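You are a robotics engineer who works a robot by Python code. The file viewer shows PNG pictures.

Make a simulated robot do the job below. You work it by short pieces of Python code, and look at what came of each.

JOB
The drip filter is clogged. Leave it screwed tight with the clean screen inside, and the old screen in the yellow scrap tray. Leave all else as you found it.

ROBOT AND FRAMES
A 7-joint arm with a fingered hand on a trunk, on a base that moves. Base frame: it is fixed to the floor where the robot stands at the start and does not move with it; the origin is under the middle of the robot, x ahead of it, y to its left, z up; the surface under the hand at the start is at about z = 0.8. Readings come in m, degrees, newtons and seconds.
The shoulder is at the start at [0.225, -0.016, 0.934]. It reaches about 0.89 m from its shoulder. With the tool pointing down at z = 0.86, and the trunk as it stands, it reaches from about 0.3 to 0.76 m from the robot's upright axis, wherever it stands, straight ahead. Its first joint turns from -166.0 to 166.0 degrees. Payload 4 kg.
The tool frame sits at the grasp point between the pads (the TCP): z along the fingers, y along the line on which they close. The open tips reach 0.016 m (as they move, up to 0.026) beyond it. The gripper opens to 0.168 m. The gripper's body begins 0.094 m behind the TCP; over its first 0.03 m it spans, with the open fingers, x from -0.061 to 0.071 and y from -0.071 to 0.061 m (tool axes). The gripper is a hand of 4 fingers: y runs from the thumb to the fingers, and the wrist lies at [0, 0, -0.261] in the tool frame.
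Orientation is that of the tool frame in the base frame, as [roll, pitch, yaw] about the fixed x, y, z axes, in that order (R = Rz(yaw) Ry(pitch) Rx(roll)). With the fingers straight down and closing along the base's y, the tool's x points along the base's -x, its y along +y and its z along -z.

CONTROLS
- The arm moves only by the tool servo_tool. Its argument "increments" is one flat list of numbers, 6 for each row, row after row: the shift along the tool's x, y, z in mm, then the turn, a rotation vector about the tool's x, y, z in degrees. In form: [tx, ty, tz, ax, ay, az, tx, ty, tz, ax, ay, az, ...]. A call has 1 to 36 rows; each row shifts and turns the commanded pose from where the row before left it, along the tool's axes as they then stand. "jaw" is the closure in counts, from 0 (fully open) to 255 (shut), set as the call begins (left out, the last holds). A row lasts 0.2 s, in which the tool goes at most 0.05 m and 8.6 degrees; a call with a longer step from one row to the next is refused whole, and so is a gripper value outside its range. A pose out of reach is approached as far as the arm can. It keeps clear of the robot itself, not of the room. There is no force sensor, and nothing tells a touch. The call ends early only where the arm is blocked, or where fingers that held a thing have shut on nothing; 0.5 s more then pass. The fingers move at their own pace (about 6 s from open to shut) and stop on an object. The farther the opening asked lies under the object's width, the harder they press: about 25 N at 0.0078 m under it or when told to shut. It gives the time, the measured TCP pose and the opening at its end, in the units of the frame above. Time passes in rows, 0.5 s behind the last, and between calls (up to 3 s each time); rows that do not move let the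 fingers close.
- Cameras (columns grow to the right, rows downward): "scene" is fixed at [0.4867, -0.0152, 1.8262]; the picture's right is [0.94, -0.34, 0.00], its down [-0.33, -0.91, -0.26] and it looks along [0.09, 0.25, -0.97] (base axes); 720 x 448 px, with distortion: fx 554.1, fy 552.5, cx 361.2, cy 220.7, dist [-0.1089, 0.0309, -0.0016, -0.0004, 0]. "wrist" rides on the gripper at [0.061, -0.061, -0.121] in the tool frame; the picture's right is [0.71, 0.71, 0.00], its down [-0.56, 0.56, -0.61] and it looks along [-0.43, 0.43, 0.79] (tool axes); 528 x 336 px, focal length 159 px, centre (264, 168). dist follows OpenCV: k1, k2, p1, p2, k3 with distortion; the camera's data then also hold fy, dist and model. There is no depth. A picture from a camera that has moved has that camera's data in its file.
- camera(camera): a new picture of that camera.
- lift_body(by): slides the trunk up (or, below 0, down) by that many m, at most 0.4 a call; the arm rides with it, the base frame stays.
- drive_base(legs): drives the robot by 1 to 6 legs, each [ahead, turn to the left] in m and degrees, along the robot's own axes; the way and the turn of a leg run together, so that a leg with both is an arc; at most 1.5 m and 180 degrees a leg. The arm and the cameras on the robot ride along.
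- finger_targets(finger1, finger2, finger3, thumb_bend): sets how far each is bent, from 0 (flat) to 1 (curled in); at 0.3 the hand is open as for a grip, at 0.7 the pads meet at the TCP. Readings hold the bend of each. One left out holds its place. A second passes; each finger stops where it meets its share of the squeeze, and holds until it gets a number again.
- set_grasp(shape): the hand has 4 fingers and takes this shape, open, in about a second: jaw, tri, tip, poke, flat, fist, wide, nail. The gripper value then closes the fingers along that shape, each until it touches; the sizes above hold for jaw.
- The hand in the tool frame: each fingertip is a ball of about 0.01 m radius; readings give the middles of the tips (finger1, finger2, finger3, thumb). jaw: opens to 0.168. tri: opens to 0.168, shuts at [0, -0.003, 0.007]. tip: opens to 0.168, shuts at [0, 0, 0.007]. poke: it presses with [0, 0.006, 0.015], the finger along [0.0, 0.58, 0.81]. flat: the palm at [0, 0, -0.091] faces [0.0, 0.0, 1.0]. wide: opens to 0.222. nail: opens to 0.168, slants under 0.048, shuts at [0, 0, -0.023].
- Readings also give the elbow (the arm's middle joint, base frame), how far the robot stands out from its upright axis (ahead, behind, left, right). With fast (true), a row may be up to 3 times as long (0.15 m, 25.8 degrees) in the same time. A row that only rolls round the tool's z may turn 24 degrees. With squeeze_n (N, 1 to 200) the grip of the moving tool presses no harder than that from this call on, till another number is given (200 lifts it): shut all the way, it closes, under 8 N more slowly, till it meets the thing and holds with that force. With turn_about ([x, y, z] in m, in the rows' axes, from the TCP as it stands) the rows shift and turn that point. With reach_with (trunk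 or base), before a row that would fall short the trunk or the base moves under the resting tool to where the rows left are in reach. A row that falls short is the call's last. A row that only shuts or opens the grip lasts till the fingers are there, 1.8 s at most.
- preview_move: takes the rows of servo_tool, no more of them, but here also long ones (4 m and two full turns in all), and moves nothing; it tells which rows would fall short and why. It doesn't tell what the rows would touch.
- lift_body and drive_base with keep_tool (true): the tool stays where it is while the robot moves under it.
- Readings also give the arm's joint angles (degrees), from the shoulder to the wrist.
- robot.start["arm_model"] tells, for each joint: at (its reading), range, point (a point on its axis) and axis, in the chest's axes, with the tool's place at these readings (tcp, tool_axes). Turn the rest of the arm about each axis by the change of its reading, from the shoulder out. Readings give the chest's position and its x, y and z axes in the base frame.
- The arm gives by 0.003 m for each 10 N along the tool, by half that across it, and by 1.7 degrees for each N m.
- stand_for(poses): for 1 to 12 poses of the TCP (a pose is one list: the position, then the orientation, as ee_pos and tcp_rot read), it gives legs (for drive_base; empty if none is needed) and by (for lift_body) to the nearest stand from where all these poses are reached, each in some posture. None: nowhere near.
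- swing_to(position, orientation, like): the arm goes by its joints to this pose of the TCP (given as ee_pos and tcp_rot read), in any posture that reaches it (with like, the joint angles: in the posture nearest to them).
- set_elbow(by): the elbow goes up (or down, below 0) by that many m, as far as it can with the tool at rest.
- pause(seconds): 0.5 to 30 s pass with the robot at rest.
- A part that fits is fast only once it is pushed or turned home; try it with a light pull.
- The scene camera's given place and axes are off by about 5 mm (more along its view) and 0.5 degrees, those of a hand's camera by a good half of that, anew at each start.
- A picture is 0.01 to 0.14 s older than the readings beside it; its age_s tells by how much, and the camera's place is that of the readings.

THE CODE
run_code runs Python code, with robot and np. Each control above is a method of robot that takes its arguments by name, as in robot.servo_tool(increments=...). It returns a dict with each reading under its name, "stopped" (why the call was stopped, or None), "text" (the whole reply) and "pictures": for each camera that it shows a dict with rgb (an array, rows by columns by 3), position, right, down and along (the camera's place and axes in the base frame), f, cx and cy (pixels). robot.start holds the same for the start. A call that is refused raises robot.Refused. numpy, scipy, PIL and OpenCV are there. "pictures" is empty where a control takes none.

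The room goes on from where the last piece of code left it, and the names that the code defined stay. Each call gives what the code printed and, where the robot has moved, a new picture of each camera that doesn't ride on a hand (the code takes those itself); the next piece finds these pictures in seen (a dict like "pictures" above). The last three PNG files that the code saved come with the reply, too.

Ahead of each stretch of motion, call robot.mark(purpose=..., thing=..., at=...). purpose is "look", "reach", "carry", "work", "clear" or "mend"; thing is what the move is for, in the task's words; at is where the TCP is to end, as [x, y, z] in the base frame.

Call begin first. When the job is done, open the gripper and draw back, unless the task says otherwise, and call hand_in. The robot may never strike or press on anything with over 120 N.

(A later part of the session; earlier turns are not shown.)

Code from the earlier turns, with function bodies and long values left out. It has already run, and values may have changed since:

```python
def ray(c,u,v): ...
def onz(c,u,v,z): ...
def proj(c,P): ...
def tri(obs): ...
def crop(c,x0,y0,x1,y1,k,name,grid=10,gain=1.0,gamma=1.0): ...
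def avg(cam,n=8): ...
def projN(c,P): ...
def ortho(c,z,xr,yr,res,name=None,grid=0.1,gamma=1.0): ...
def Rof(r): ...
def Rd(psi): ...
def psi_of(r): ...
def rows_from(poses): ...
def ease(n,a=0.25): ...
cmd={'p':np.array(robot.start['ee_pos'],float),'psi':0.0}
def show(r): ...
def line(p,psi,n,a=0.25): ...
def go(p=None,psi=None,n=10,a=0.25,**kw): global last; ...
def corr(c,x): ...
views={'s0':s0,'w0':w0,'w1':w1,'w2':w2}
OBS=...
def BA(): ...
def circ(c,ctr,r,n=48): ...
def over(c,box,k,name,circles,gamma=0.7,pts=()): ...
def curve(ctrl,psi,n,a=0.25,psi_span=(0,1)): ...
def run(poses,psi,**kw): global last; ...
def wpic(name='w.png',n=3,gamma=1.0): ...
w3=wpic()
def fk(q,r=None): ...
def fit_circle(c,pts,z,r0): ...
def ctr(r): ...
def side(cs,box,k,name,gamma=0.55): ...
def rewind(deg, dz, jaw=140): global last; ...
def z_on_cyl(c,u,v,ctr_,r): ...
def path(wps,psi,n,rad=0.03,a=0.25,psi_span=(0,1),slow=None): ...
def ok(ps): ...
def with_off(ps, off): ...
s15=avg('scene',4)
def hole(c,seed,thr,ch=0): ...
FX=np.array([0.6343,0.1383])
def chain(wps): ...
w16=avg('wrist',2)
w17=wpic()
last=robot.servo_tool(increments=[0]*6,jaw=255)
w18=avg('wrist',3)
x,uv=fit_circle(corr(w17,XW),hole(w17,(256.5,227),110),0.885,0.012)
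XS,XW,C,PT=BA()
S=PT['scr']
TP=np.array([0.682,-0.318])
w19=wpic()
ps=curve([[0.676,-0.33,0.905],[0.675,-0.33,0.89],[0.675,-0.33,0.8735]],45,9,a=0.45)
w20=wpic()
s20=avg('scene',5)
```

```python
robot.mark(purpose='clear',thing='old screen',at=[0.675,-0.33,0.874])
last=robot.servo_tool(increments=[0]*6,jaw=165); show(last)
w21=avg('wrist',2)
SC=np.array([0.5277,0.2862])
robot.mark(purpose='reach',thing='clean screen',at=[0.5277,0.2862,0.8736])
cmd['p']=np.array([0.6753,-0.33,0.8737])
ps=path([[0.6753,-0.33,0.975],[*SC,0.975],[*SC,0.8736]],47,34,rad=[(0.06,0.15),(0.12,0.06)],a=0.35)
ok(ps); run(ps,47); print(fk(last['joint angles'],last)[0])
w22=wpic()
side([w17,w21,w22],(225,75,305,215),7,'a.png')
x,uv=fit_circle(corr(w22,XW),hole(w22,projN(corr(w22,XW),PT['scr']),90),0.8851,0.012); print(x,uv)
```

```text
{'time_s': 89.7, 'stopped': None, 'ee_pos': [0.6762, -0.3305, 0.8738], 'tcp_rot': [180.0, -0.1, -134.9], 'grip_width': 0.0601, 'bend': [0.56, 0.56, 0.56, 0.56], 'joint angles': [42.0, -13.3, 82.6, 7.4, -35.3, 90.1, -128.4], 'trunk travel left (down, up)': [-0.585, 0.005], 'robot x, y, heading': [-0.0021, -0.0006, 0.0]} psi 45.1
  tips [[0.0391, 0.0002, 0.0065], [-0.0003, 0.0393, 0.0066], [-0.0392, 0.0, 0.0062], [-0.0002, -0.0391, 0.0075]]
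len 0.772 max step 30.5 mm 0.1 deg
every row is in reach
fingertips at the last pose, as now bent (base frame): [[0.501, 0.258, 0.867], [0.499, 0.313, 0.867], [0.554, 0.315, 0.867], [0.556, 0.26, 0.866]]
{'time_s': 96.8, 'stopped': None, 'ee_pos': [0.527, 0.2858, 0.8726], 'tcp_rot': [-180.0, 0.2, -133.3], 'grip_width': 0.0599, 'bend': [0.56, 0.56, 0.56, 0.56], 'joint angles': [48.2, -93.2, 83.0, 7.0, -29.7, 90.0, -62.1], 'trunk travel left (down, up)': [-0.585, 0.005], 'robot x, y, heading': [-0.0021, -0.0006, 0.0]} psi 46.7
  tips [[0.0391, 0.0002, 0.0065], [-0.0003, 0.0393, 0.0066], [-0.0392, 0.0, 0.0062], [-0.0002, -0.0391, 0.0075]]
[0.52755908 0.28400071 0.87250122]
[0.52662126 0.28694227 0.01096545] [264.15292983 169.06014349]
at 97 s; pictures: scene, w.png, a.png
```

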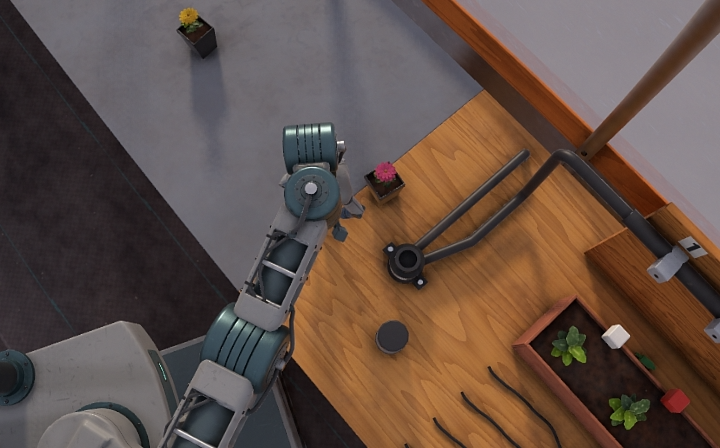

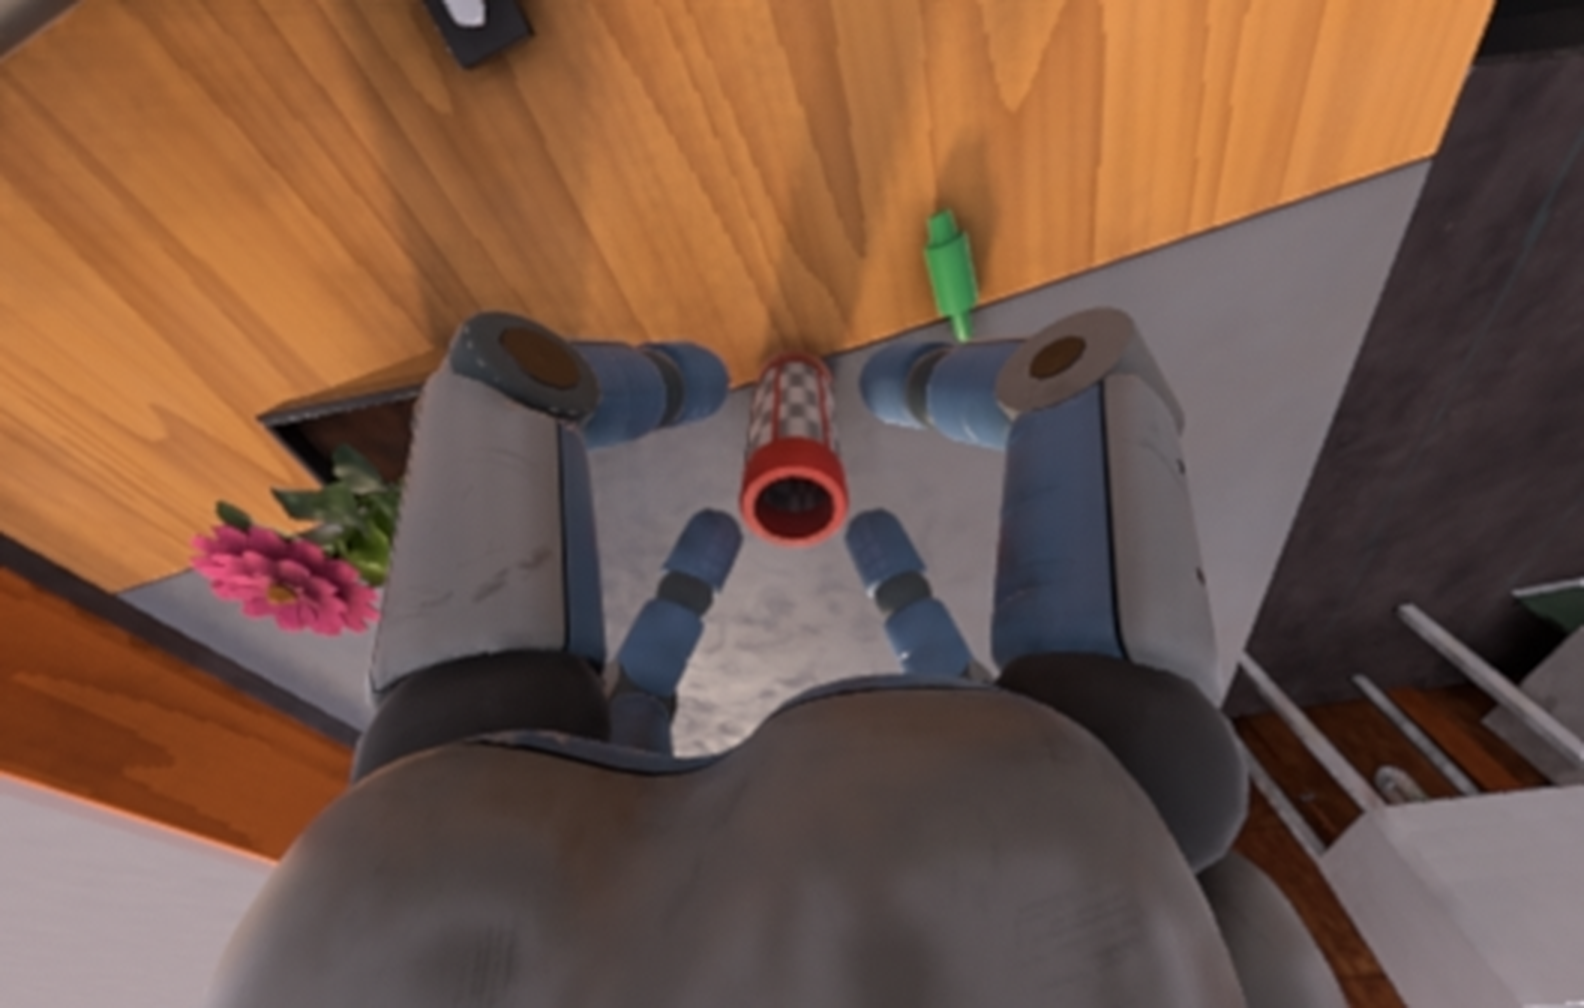

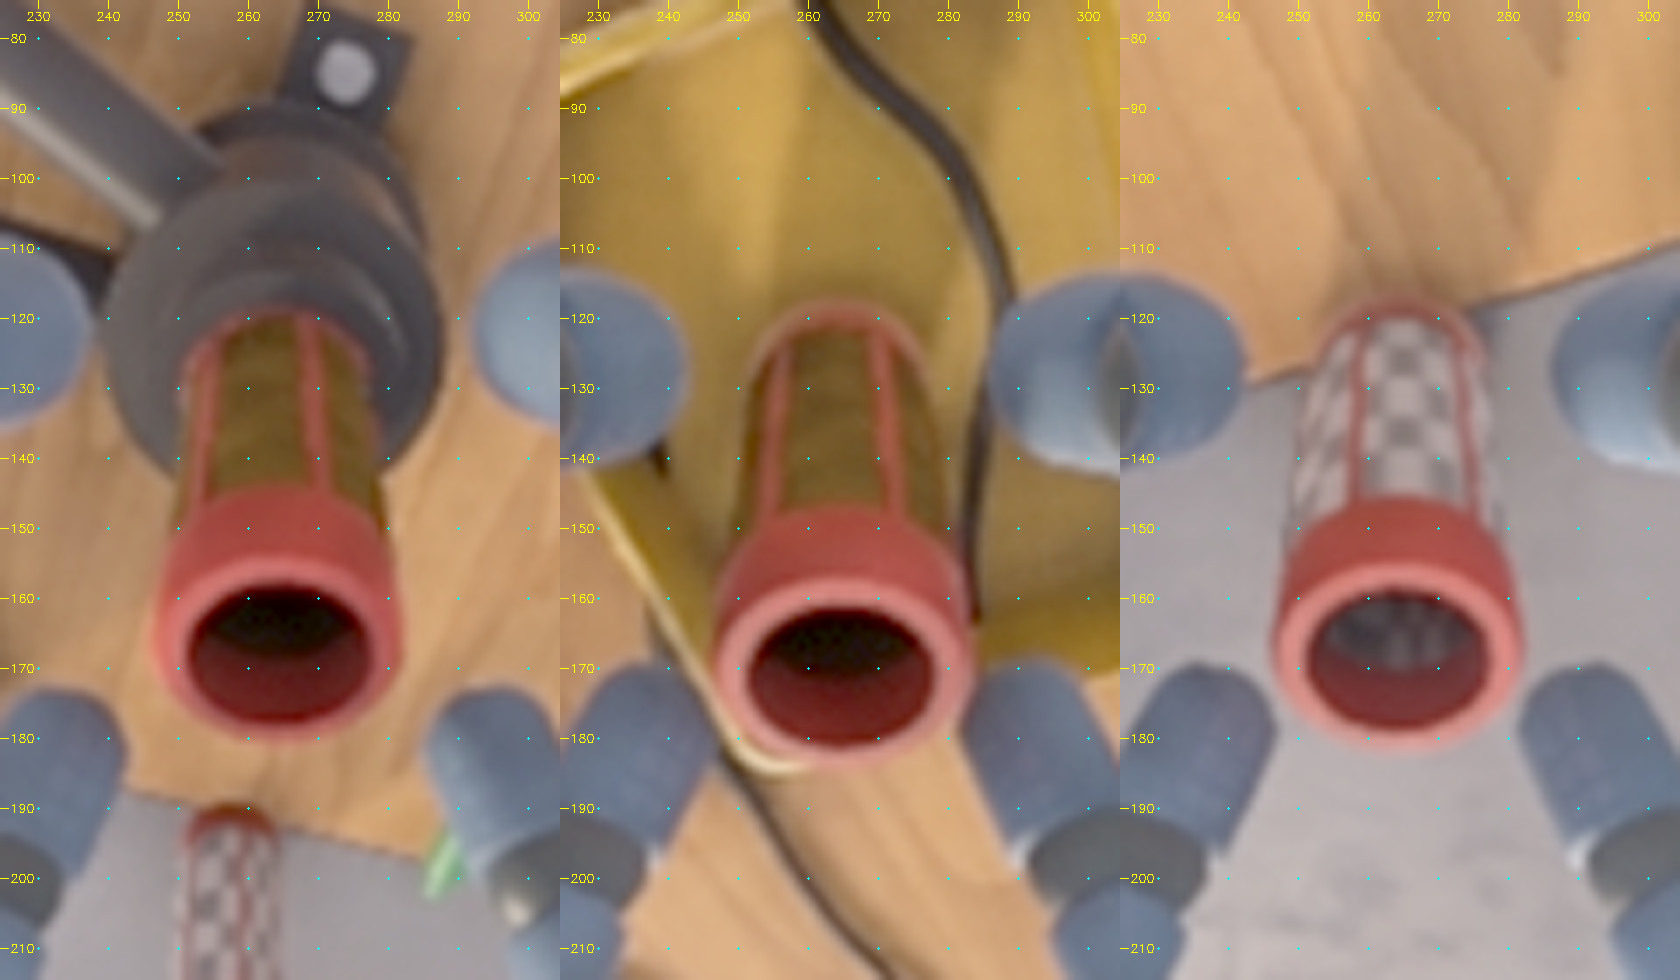

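```python
last=robot.servo_tool(increments=[0]*6,jaw=255); show(last); ctr(last)
w23=avg('wrist',3)
assert 0.024<last['grip_width']<0.033
robot.mark(purpose='carry',thing='clean screen',at=[0.6343,0.1383,0.929])
cmd['p']=np.array([0.5275,0.2857,0.873])
ps=path([[0.5275,0.2857,0.985],[*FX,0.985],[*FX,0.942]],85,24,rad=[(0.06,0.07),(0.08,0.03)],a=0.35,psi_span=(0.3,0.85))
ok(ps); run(ps,85); ctr(last)
w24=wpic(n=5)
side([w18,w23,w24],(225,75,305,215),7,'a.png')
side([w18,w24],(235,72,295,140),14,'b.png',gamma=0.5)
```

```text
{'time_s': 98.6, 'stopped': None, 'ee_pos': [0.5269, 0.286, 0.8725], 'tcp_rot': [179.9, 0.1, -133.1], 'grip_width': 0.0267, 'bend': [0.65, 0.64, 0.64, 0.64], 'joint angles': [48.2, -93.2, 83.0, 7.0, -29.7, 89.9, -62.1], 'trunk travel left (down, up)': [-0.585, 0.005], 'robot x, y, heading': [-0.0021, -0.0006, 0.0]} psi 46.9
  tips [[0.0208, -0.0004, 0.0066], [0.0002, 0.0225, 0.0057], [-0.0227, -0.0004, 0.0051], [0.0004, -0.02, 0.0063]]
  held centre (tool) mm [-1.   1.2 21.5] base [0.5267 0.2876 0.8666] fk [0.5278 0.2846 0.8724]
len 0.296 max step 16.5 mm 3.9 deg
every row is in reach
fingertips at the last pose, as now bent (base frame): [[0.632, 0.118, 0.936], [0.611, 0.141, 0.936], [0.636, 0.161, 0.936], [0.654, 0.137, 0.936]]
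{'time_s': 103.7, 'stopped': None, 'ee_pos': [0.6329, 0.1382, 0.9415], 'tcp_rot': [179.9, 0.1, -95.0], 'grip_width': 0.0268, 'bend': [0.65, 0.64, 0.64, 0.64], 'joint angles': [43.4, -66.1, 67.8, 22.4, -50.2, 89.8, -102.1], 'trunk travel left (down, up)': [-0.585, 0.005], 'robot x, y, heading': [-0.0021, -0.0006, 0.0]} psi 85.0
  tips [[0.0208, -0.0004, 0.0066], [0.0002, 0.0225, 0.0057], [-0.0227, -0.0004, 0.0051], [0.0004, -0.02, 0.0063]]
  held centre (tool) mm [-1.   1.2 21.5] base [0.6318 0.1393 0.9356] fk [0.6333 0.1388 0.9423]
at 104 s; pictures: scene, w.png, a.png, b.png
```

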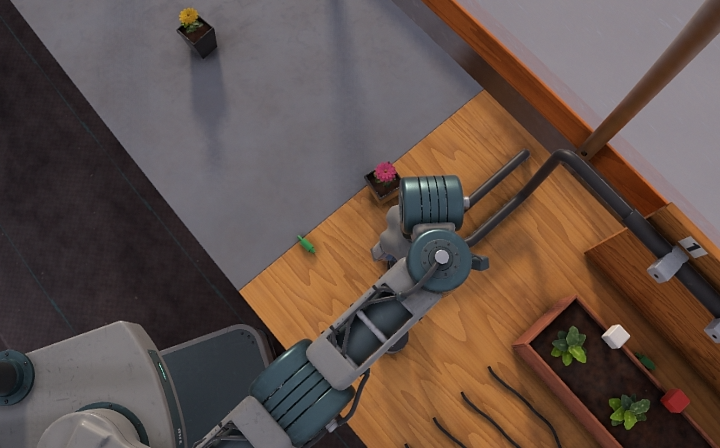

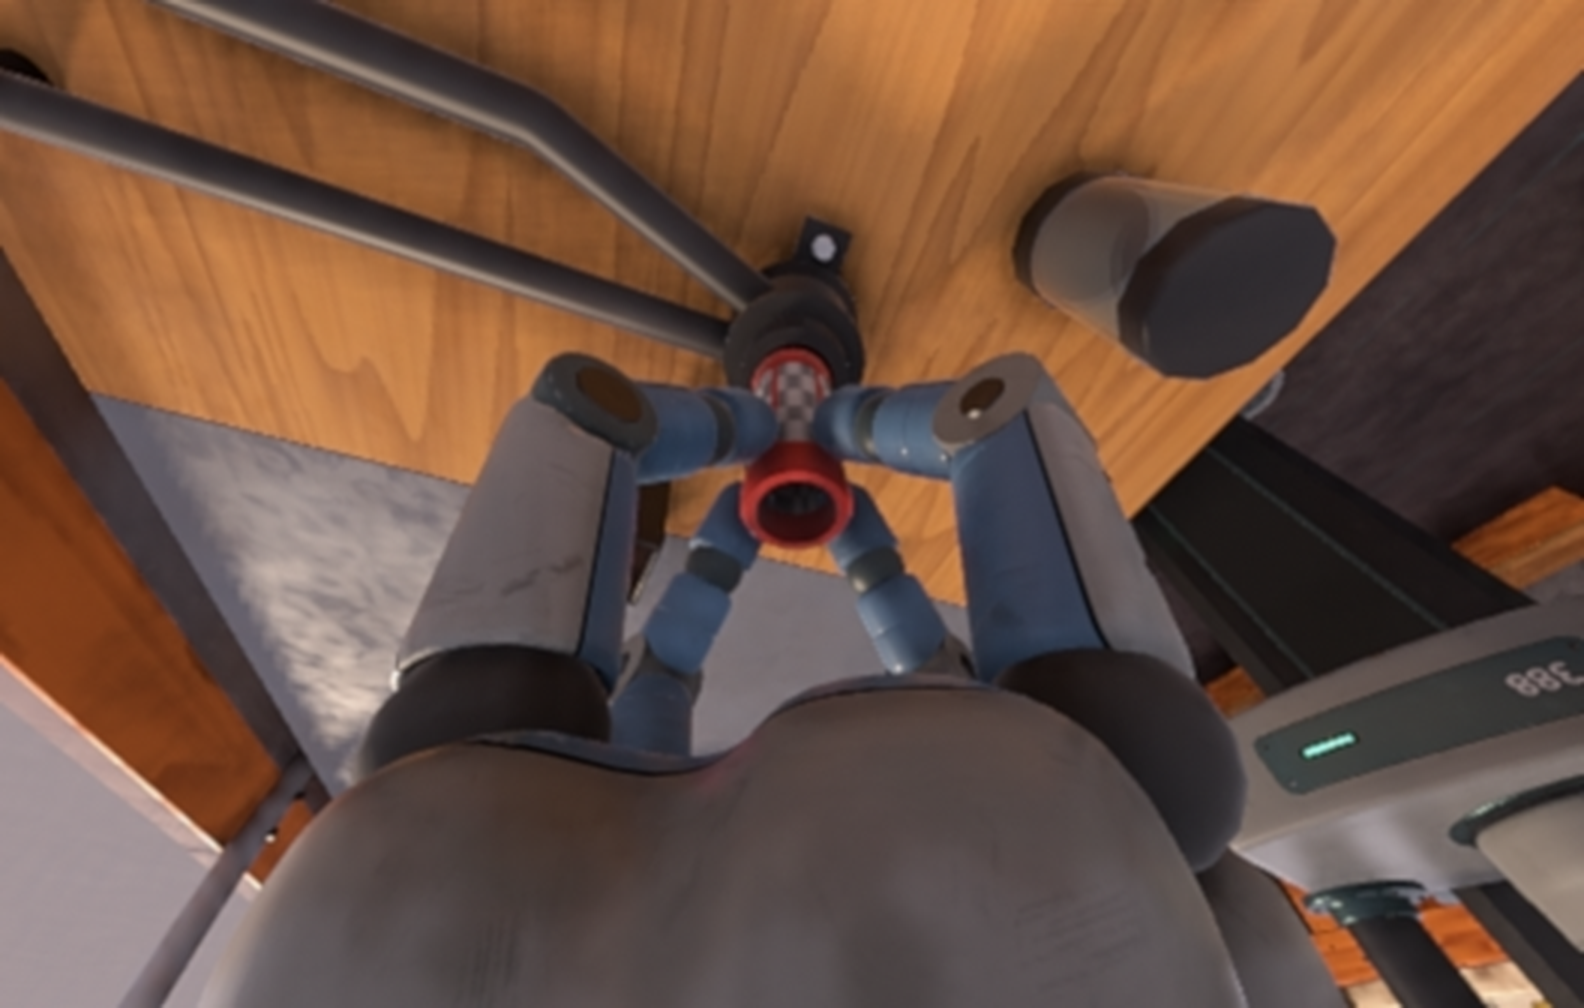

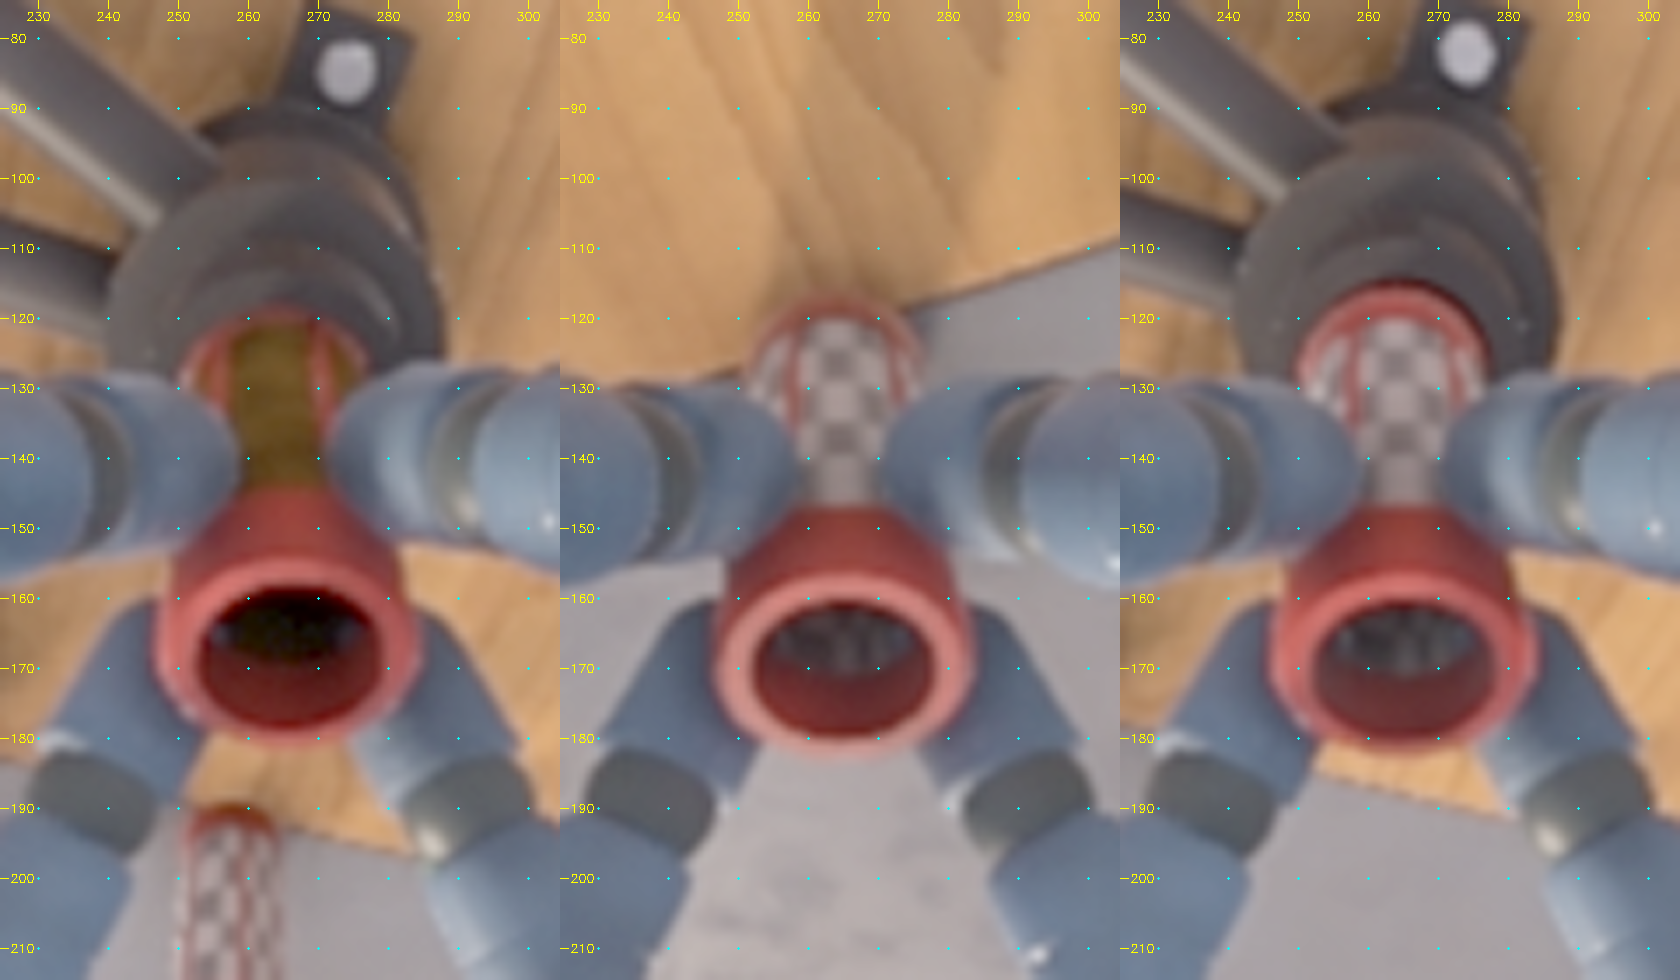

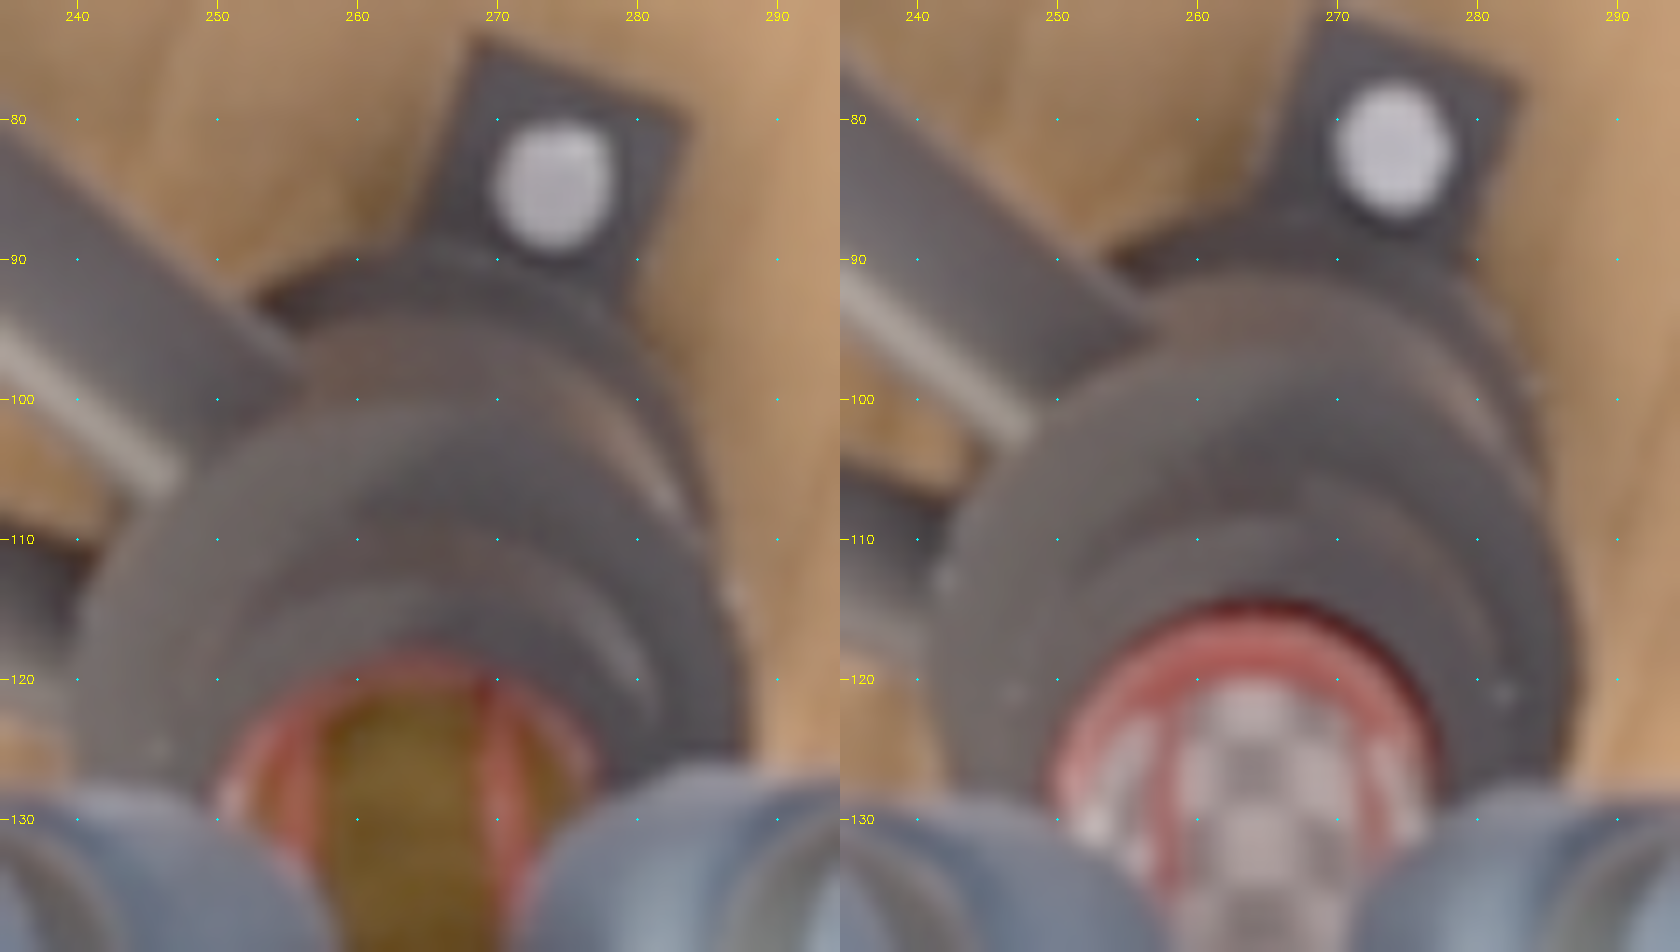

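```python
ca=corr(w18,XW); cb=dict(ca); cb['position']=ca['position']+[0,0,0.012]
d=onz(ca,274.1,84.7,0.809)-onz(cb,274.1,82.1,0.809); print('hand offset from reference',d.round(4))
d2=onz(ca,263.9,100.5,0.853)-onz(cb,264.2,96.6,0.853); print(d2.round(4))
dd=-(d+d2+np.array([-0.0014,0.0004,0]))/3; dd[2]=0; print(dd)
assert np.linalg.norm(dd)<0.003
P=cmd['p']+dd
ps=curve([P+[0,0,-0.001],P+[0,0,-0.003],[P[0],P[1],0.9262]],85,10,a=0.4)
run(ps,85); ctr(last)
w25=wpic(n=5)
side([w18,w24,w25],(225,75,305,215),7,'a.png')
side([w18,w25],(235,72,295,140),14,'b.png',gamma=0.5)
```

```text
hand offset from reference [-0.0002  0.0012  0.    ]
[-0.0005  0.0013  0.    ]
[ 0.00070898 -0.00095667  0.        ]
{'time_s': 105.9, 'stopped': None, 'ee_pos': [0.6344, 0.1376, 0.928], 'tcp_rot': [180.0, 0.2, -95.0], 'grip_width': 0.0268, 'bend': [0.65, 0.64, 0.64, 0.64], 'joint angles': [44.2, -66.8, 71.0, 19.2, -50.7, 89.8, -101.7], 'trunk travel left (down, up)': [-0.585, 0.005], 'robot x, y, heading': [-0.0021, -0.0006, 0.0]} psi 85.0
  tips [[0.0208, -0.0004, 0.0066], [0.0002, 0.0225, 0.0057], [-0.0227, -0.0004, 0.0051], [0.0004, -0.02, 0.0063]]
  held centre (tool) mm [-1.   1.2 21.5] base [0.6333 0.1387 0.9221] fk [0.6343 0.1378 0.9282]
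at 106 s; pictures: scene, w.png, a.png, b.png
```

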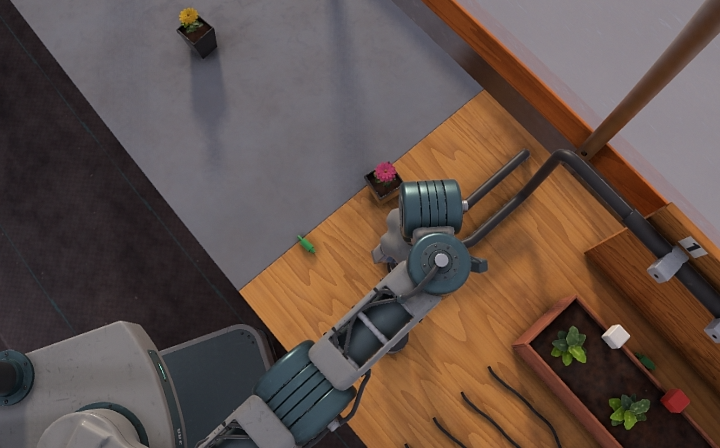

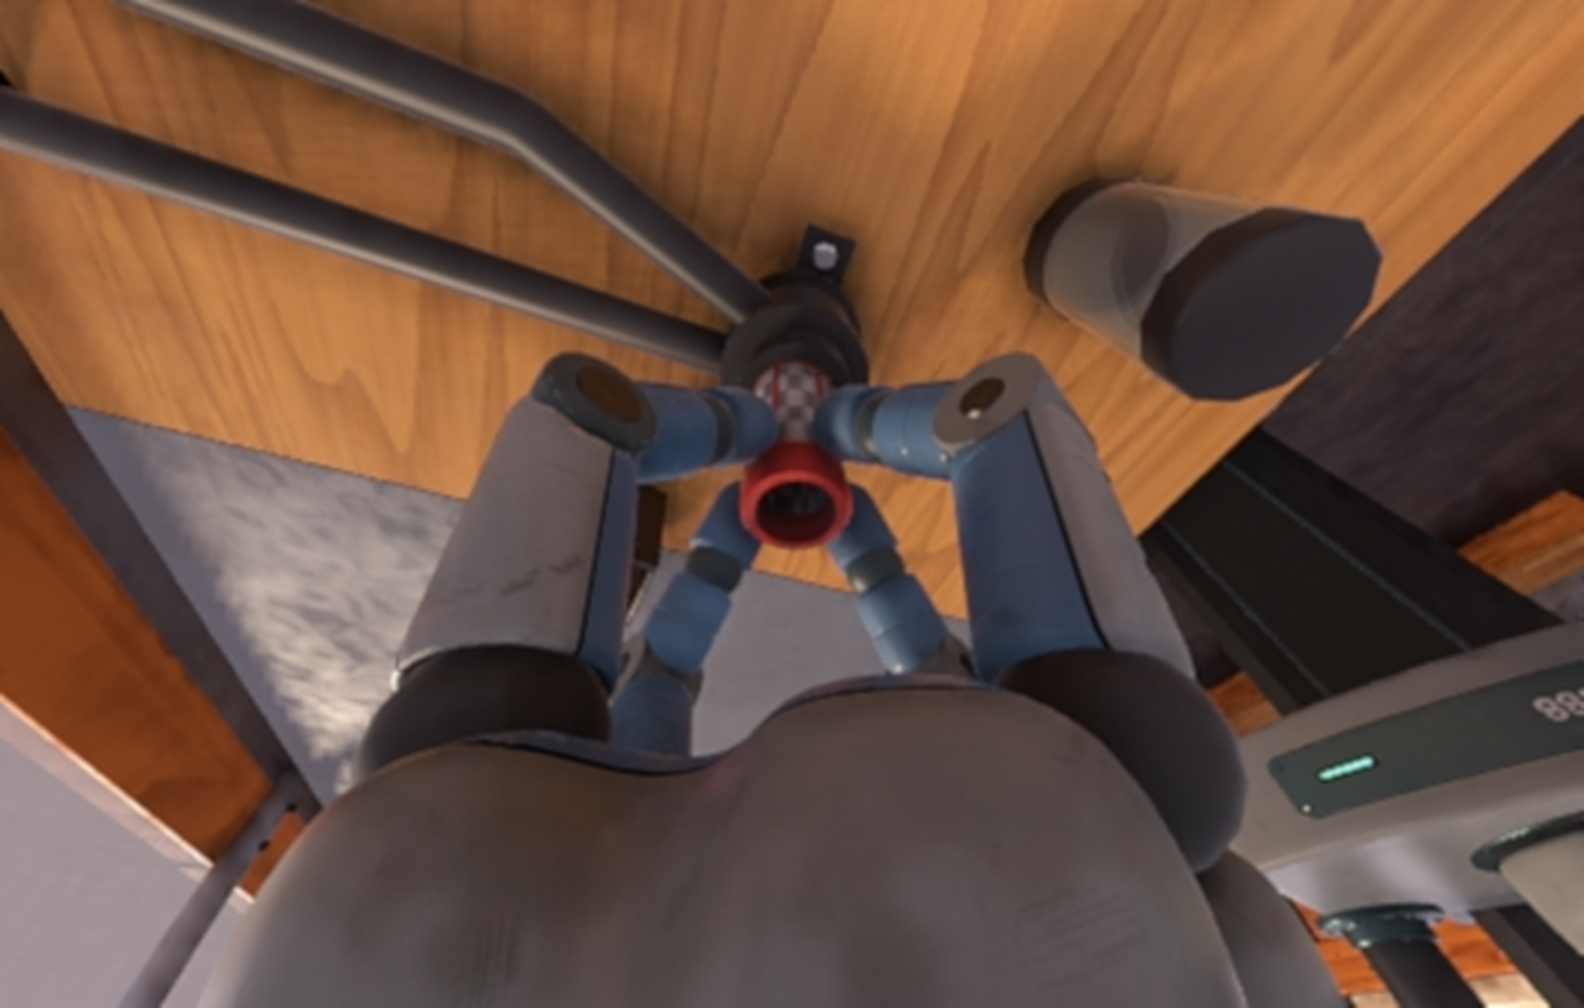

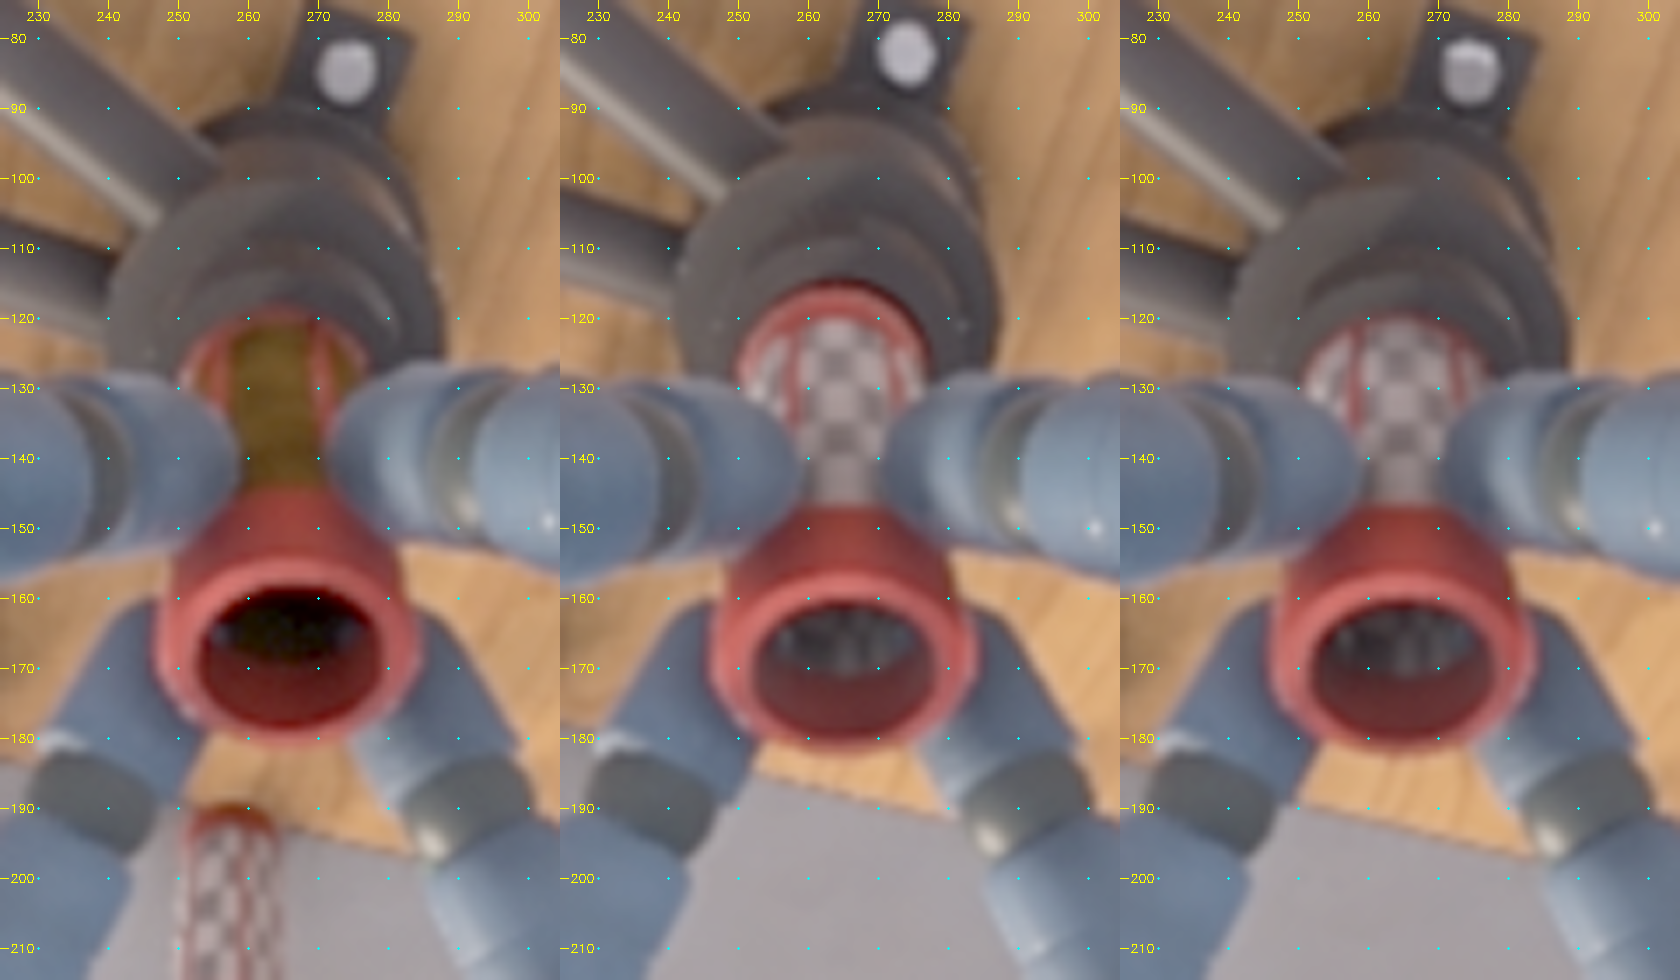

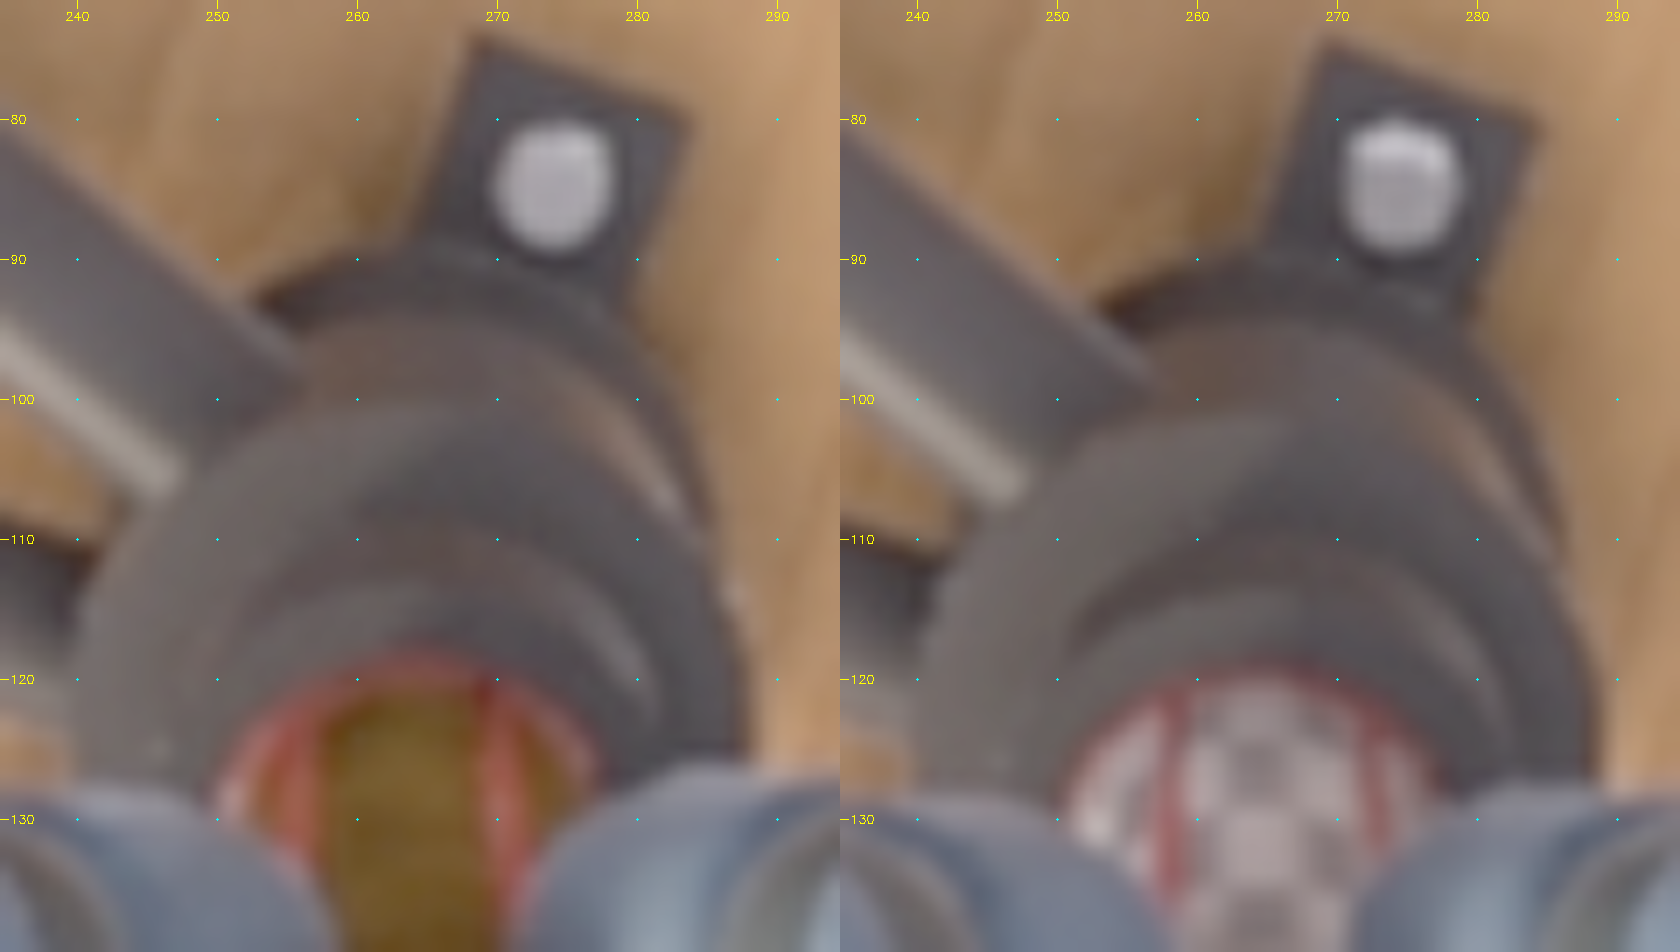

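```python
cs_=corr(s20,XS)
x,uv=fit_circle(corr(w24,XW),[(383.5,106),(390,88),(405,73),(423,68),(438,69.5),(444.5,80),(442,97),(432,113),(416,123),(398,126),(387,119)],0.91,0.025); print(x,uv)
BT,e=tri([(cs_,392.9,335.3),(corr(w24,XW),*uv)]); print(BT,e)
x,uv=fit_circle(corr(w16,XW),[(235,175),(239,188),(250,195.5),(264,198),(279,196),(291,189),(297,178),(296,165),(285,154.5),(268,150),(251,153),(239,162.5)],BT[2],0.025); print(x)
robot.mark(purpose='clear',thing='clean screen',at=[0.6344,0.1376,0.928])
last=robot.servo_tool(increments=[0]*6,jaw=165); show(last)
w26=avg('wrist',3)
side([w17,w26],(225,75,305,215),7,'a.png')
```

```text
[0.55808471 0.01805546 0.0257193 ] [412.80497018  99.76208476]
[0.55936251 0.01892529 0.91162626] [0.0003017227550335941, 0.00030172275503361206]
[0.5619511  0.01681578 0.02448194]
{'time_s': 107.1, 'stopped': None, 'ee_pos': [0.6347, 0.137, 0.926], 'tcp_rot': [180.0, 0.1, -95.0], 'grip_width': 0.0598, 'bend': [0.56, 0.56, 0.56, 0.55], 'joint angles': [44.4, -67.0, 71.4, 18.8, -50.8, 89.8, -101.6], 'trunk travel left (down, up)': [-0.585, 0.005], 'robot x, y, heading': [-0.0021, -0.0006, 0.0]} psi 85.0
  tips [[0.0392, -0.0003, 0.0073], [-0.0003, 0.0393, 0.0071], [-0.0393, 0.0, 0.0067], [0.0001, -0.0398, 0.0063]]
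at 107 s; pictures: scene, a.png
```

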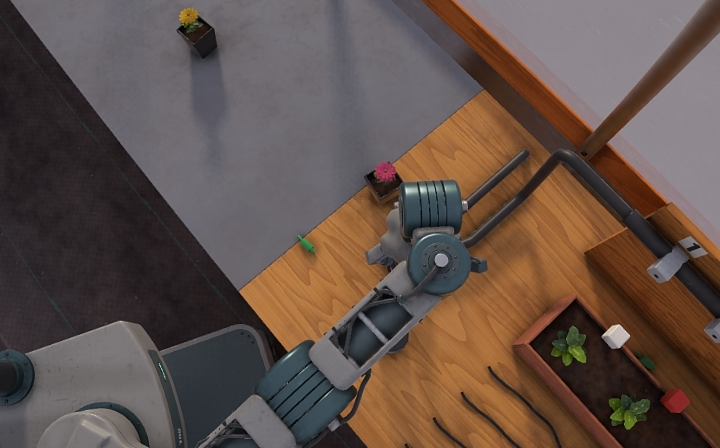

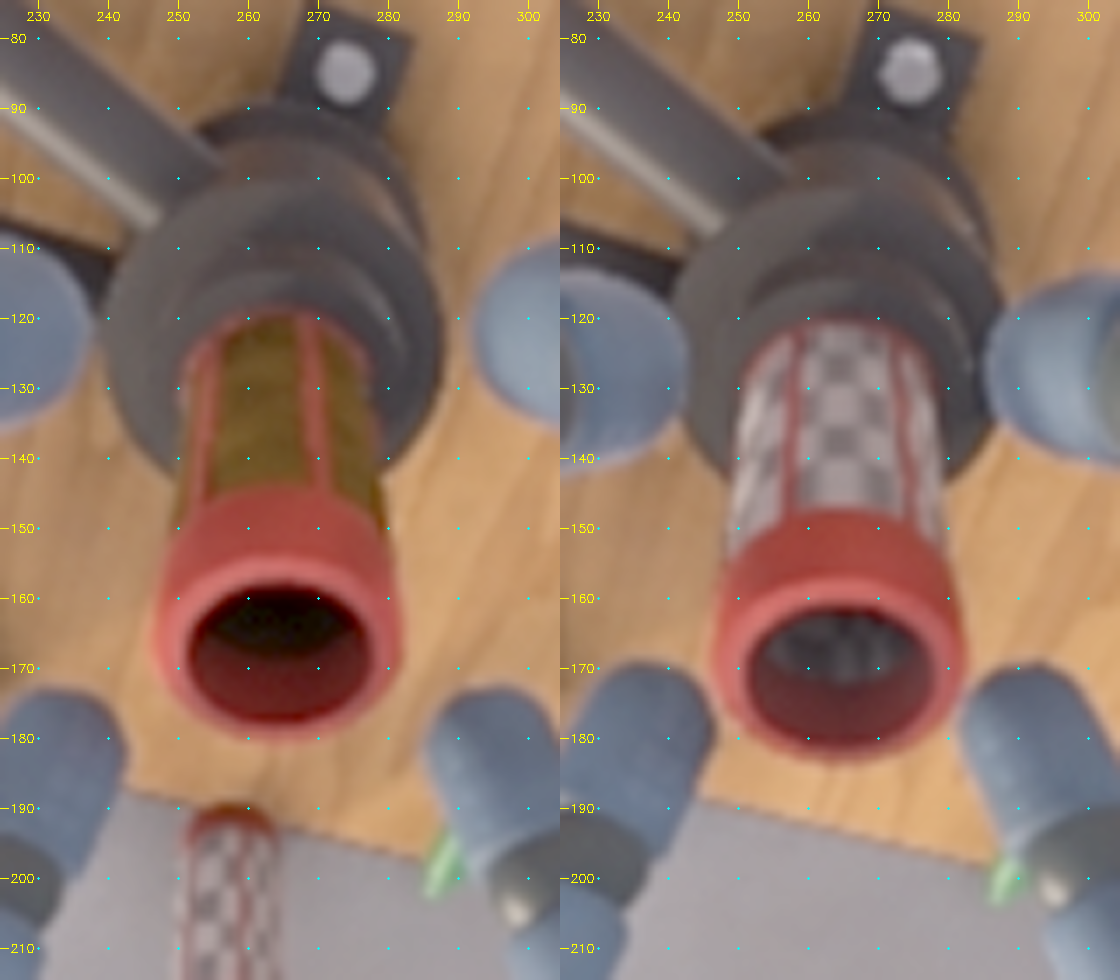

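```python
B2=np.array([0.5598,0.0187])
robot.mark(purpose='reach',thing='drip filter bowl',at=[0.5598,0.0187,0.881])
cmd['p']=np.array([0.6345,0.1373,0.9262])
ps=path([[0.6345,0.1373,0.992],[*B2,0.992],[*B2,0.881]],132,22,rad=[(0.03,0.06),(0.06,0.055)],a=0.3,psi_span=(0.12,0.8))
ok(ps); run(ps,132,jaw=135); print(fk(last['joint angles'],last)[0])
w27=wpic(); s27=avg('scene',4)
side([w3,w27],(215,75,315,215),8,'a.png')
side([s15,s27],(380,230,435,295),14,'b.png')
```

```text
len 0.280 max step 16.3 mm 4.0 deg
every row is in reach
fingertips at the last pose, as now bent (base frame): [[0.587, -0.01, 0.874], [0.531, -0.007, 0.874], [0.534, 0.048, 0.874], [0.589, 0.045, 0.875]]
{'time_s': 111.8, 'stopped': None, 'ee_pos': [0.5601, 0.019, 0.8804], 'tcp_rot': [-179.9, 0.0, -48.3], 'grip_width': 0.0794, 'bend': [0.51, 0.51, 0.51, 0.51], 'joint angles': [81.4, -94.7, 80.6, 9.3, -68.1, 90.1, -140.4], 'trunk travel left (down, up)': [-0.585, 0.005], 'robot x, y, heading': [-0.0021, -0.0006, 0.0]} psi 131.7
  tips [[0.0495, 0.0003, 0.0075], [-0.0001, 0.0483, 0.007], [-0.0482, -0.0003, 0.007], [0.0006, -0.0501, 0.005]]
[0.5603049  0.01967092 0.88148389]
at 112 s; pictures: scene, w.png, a.png, b.png
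```

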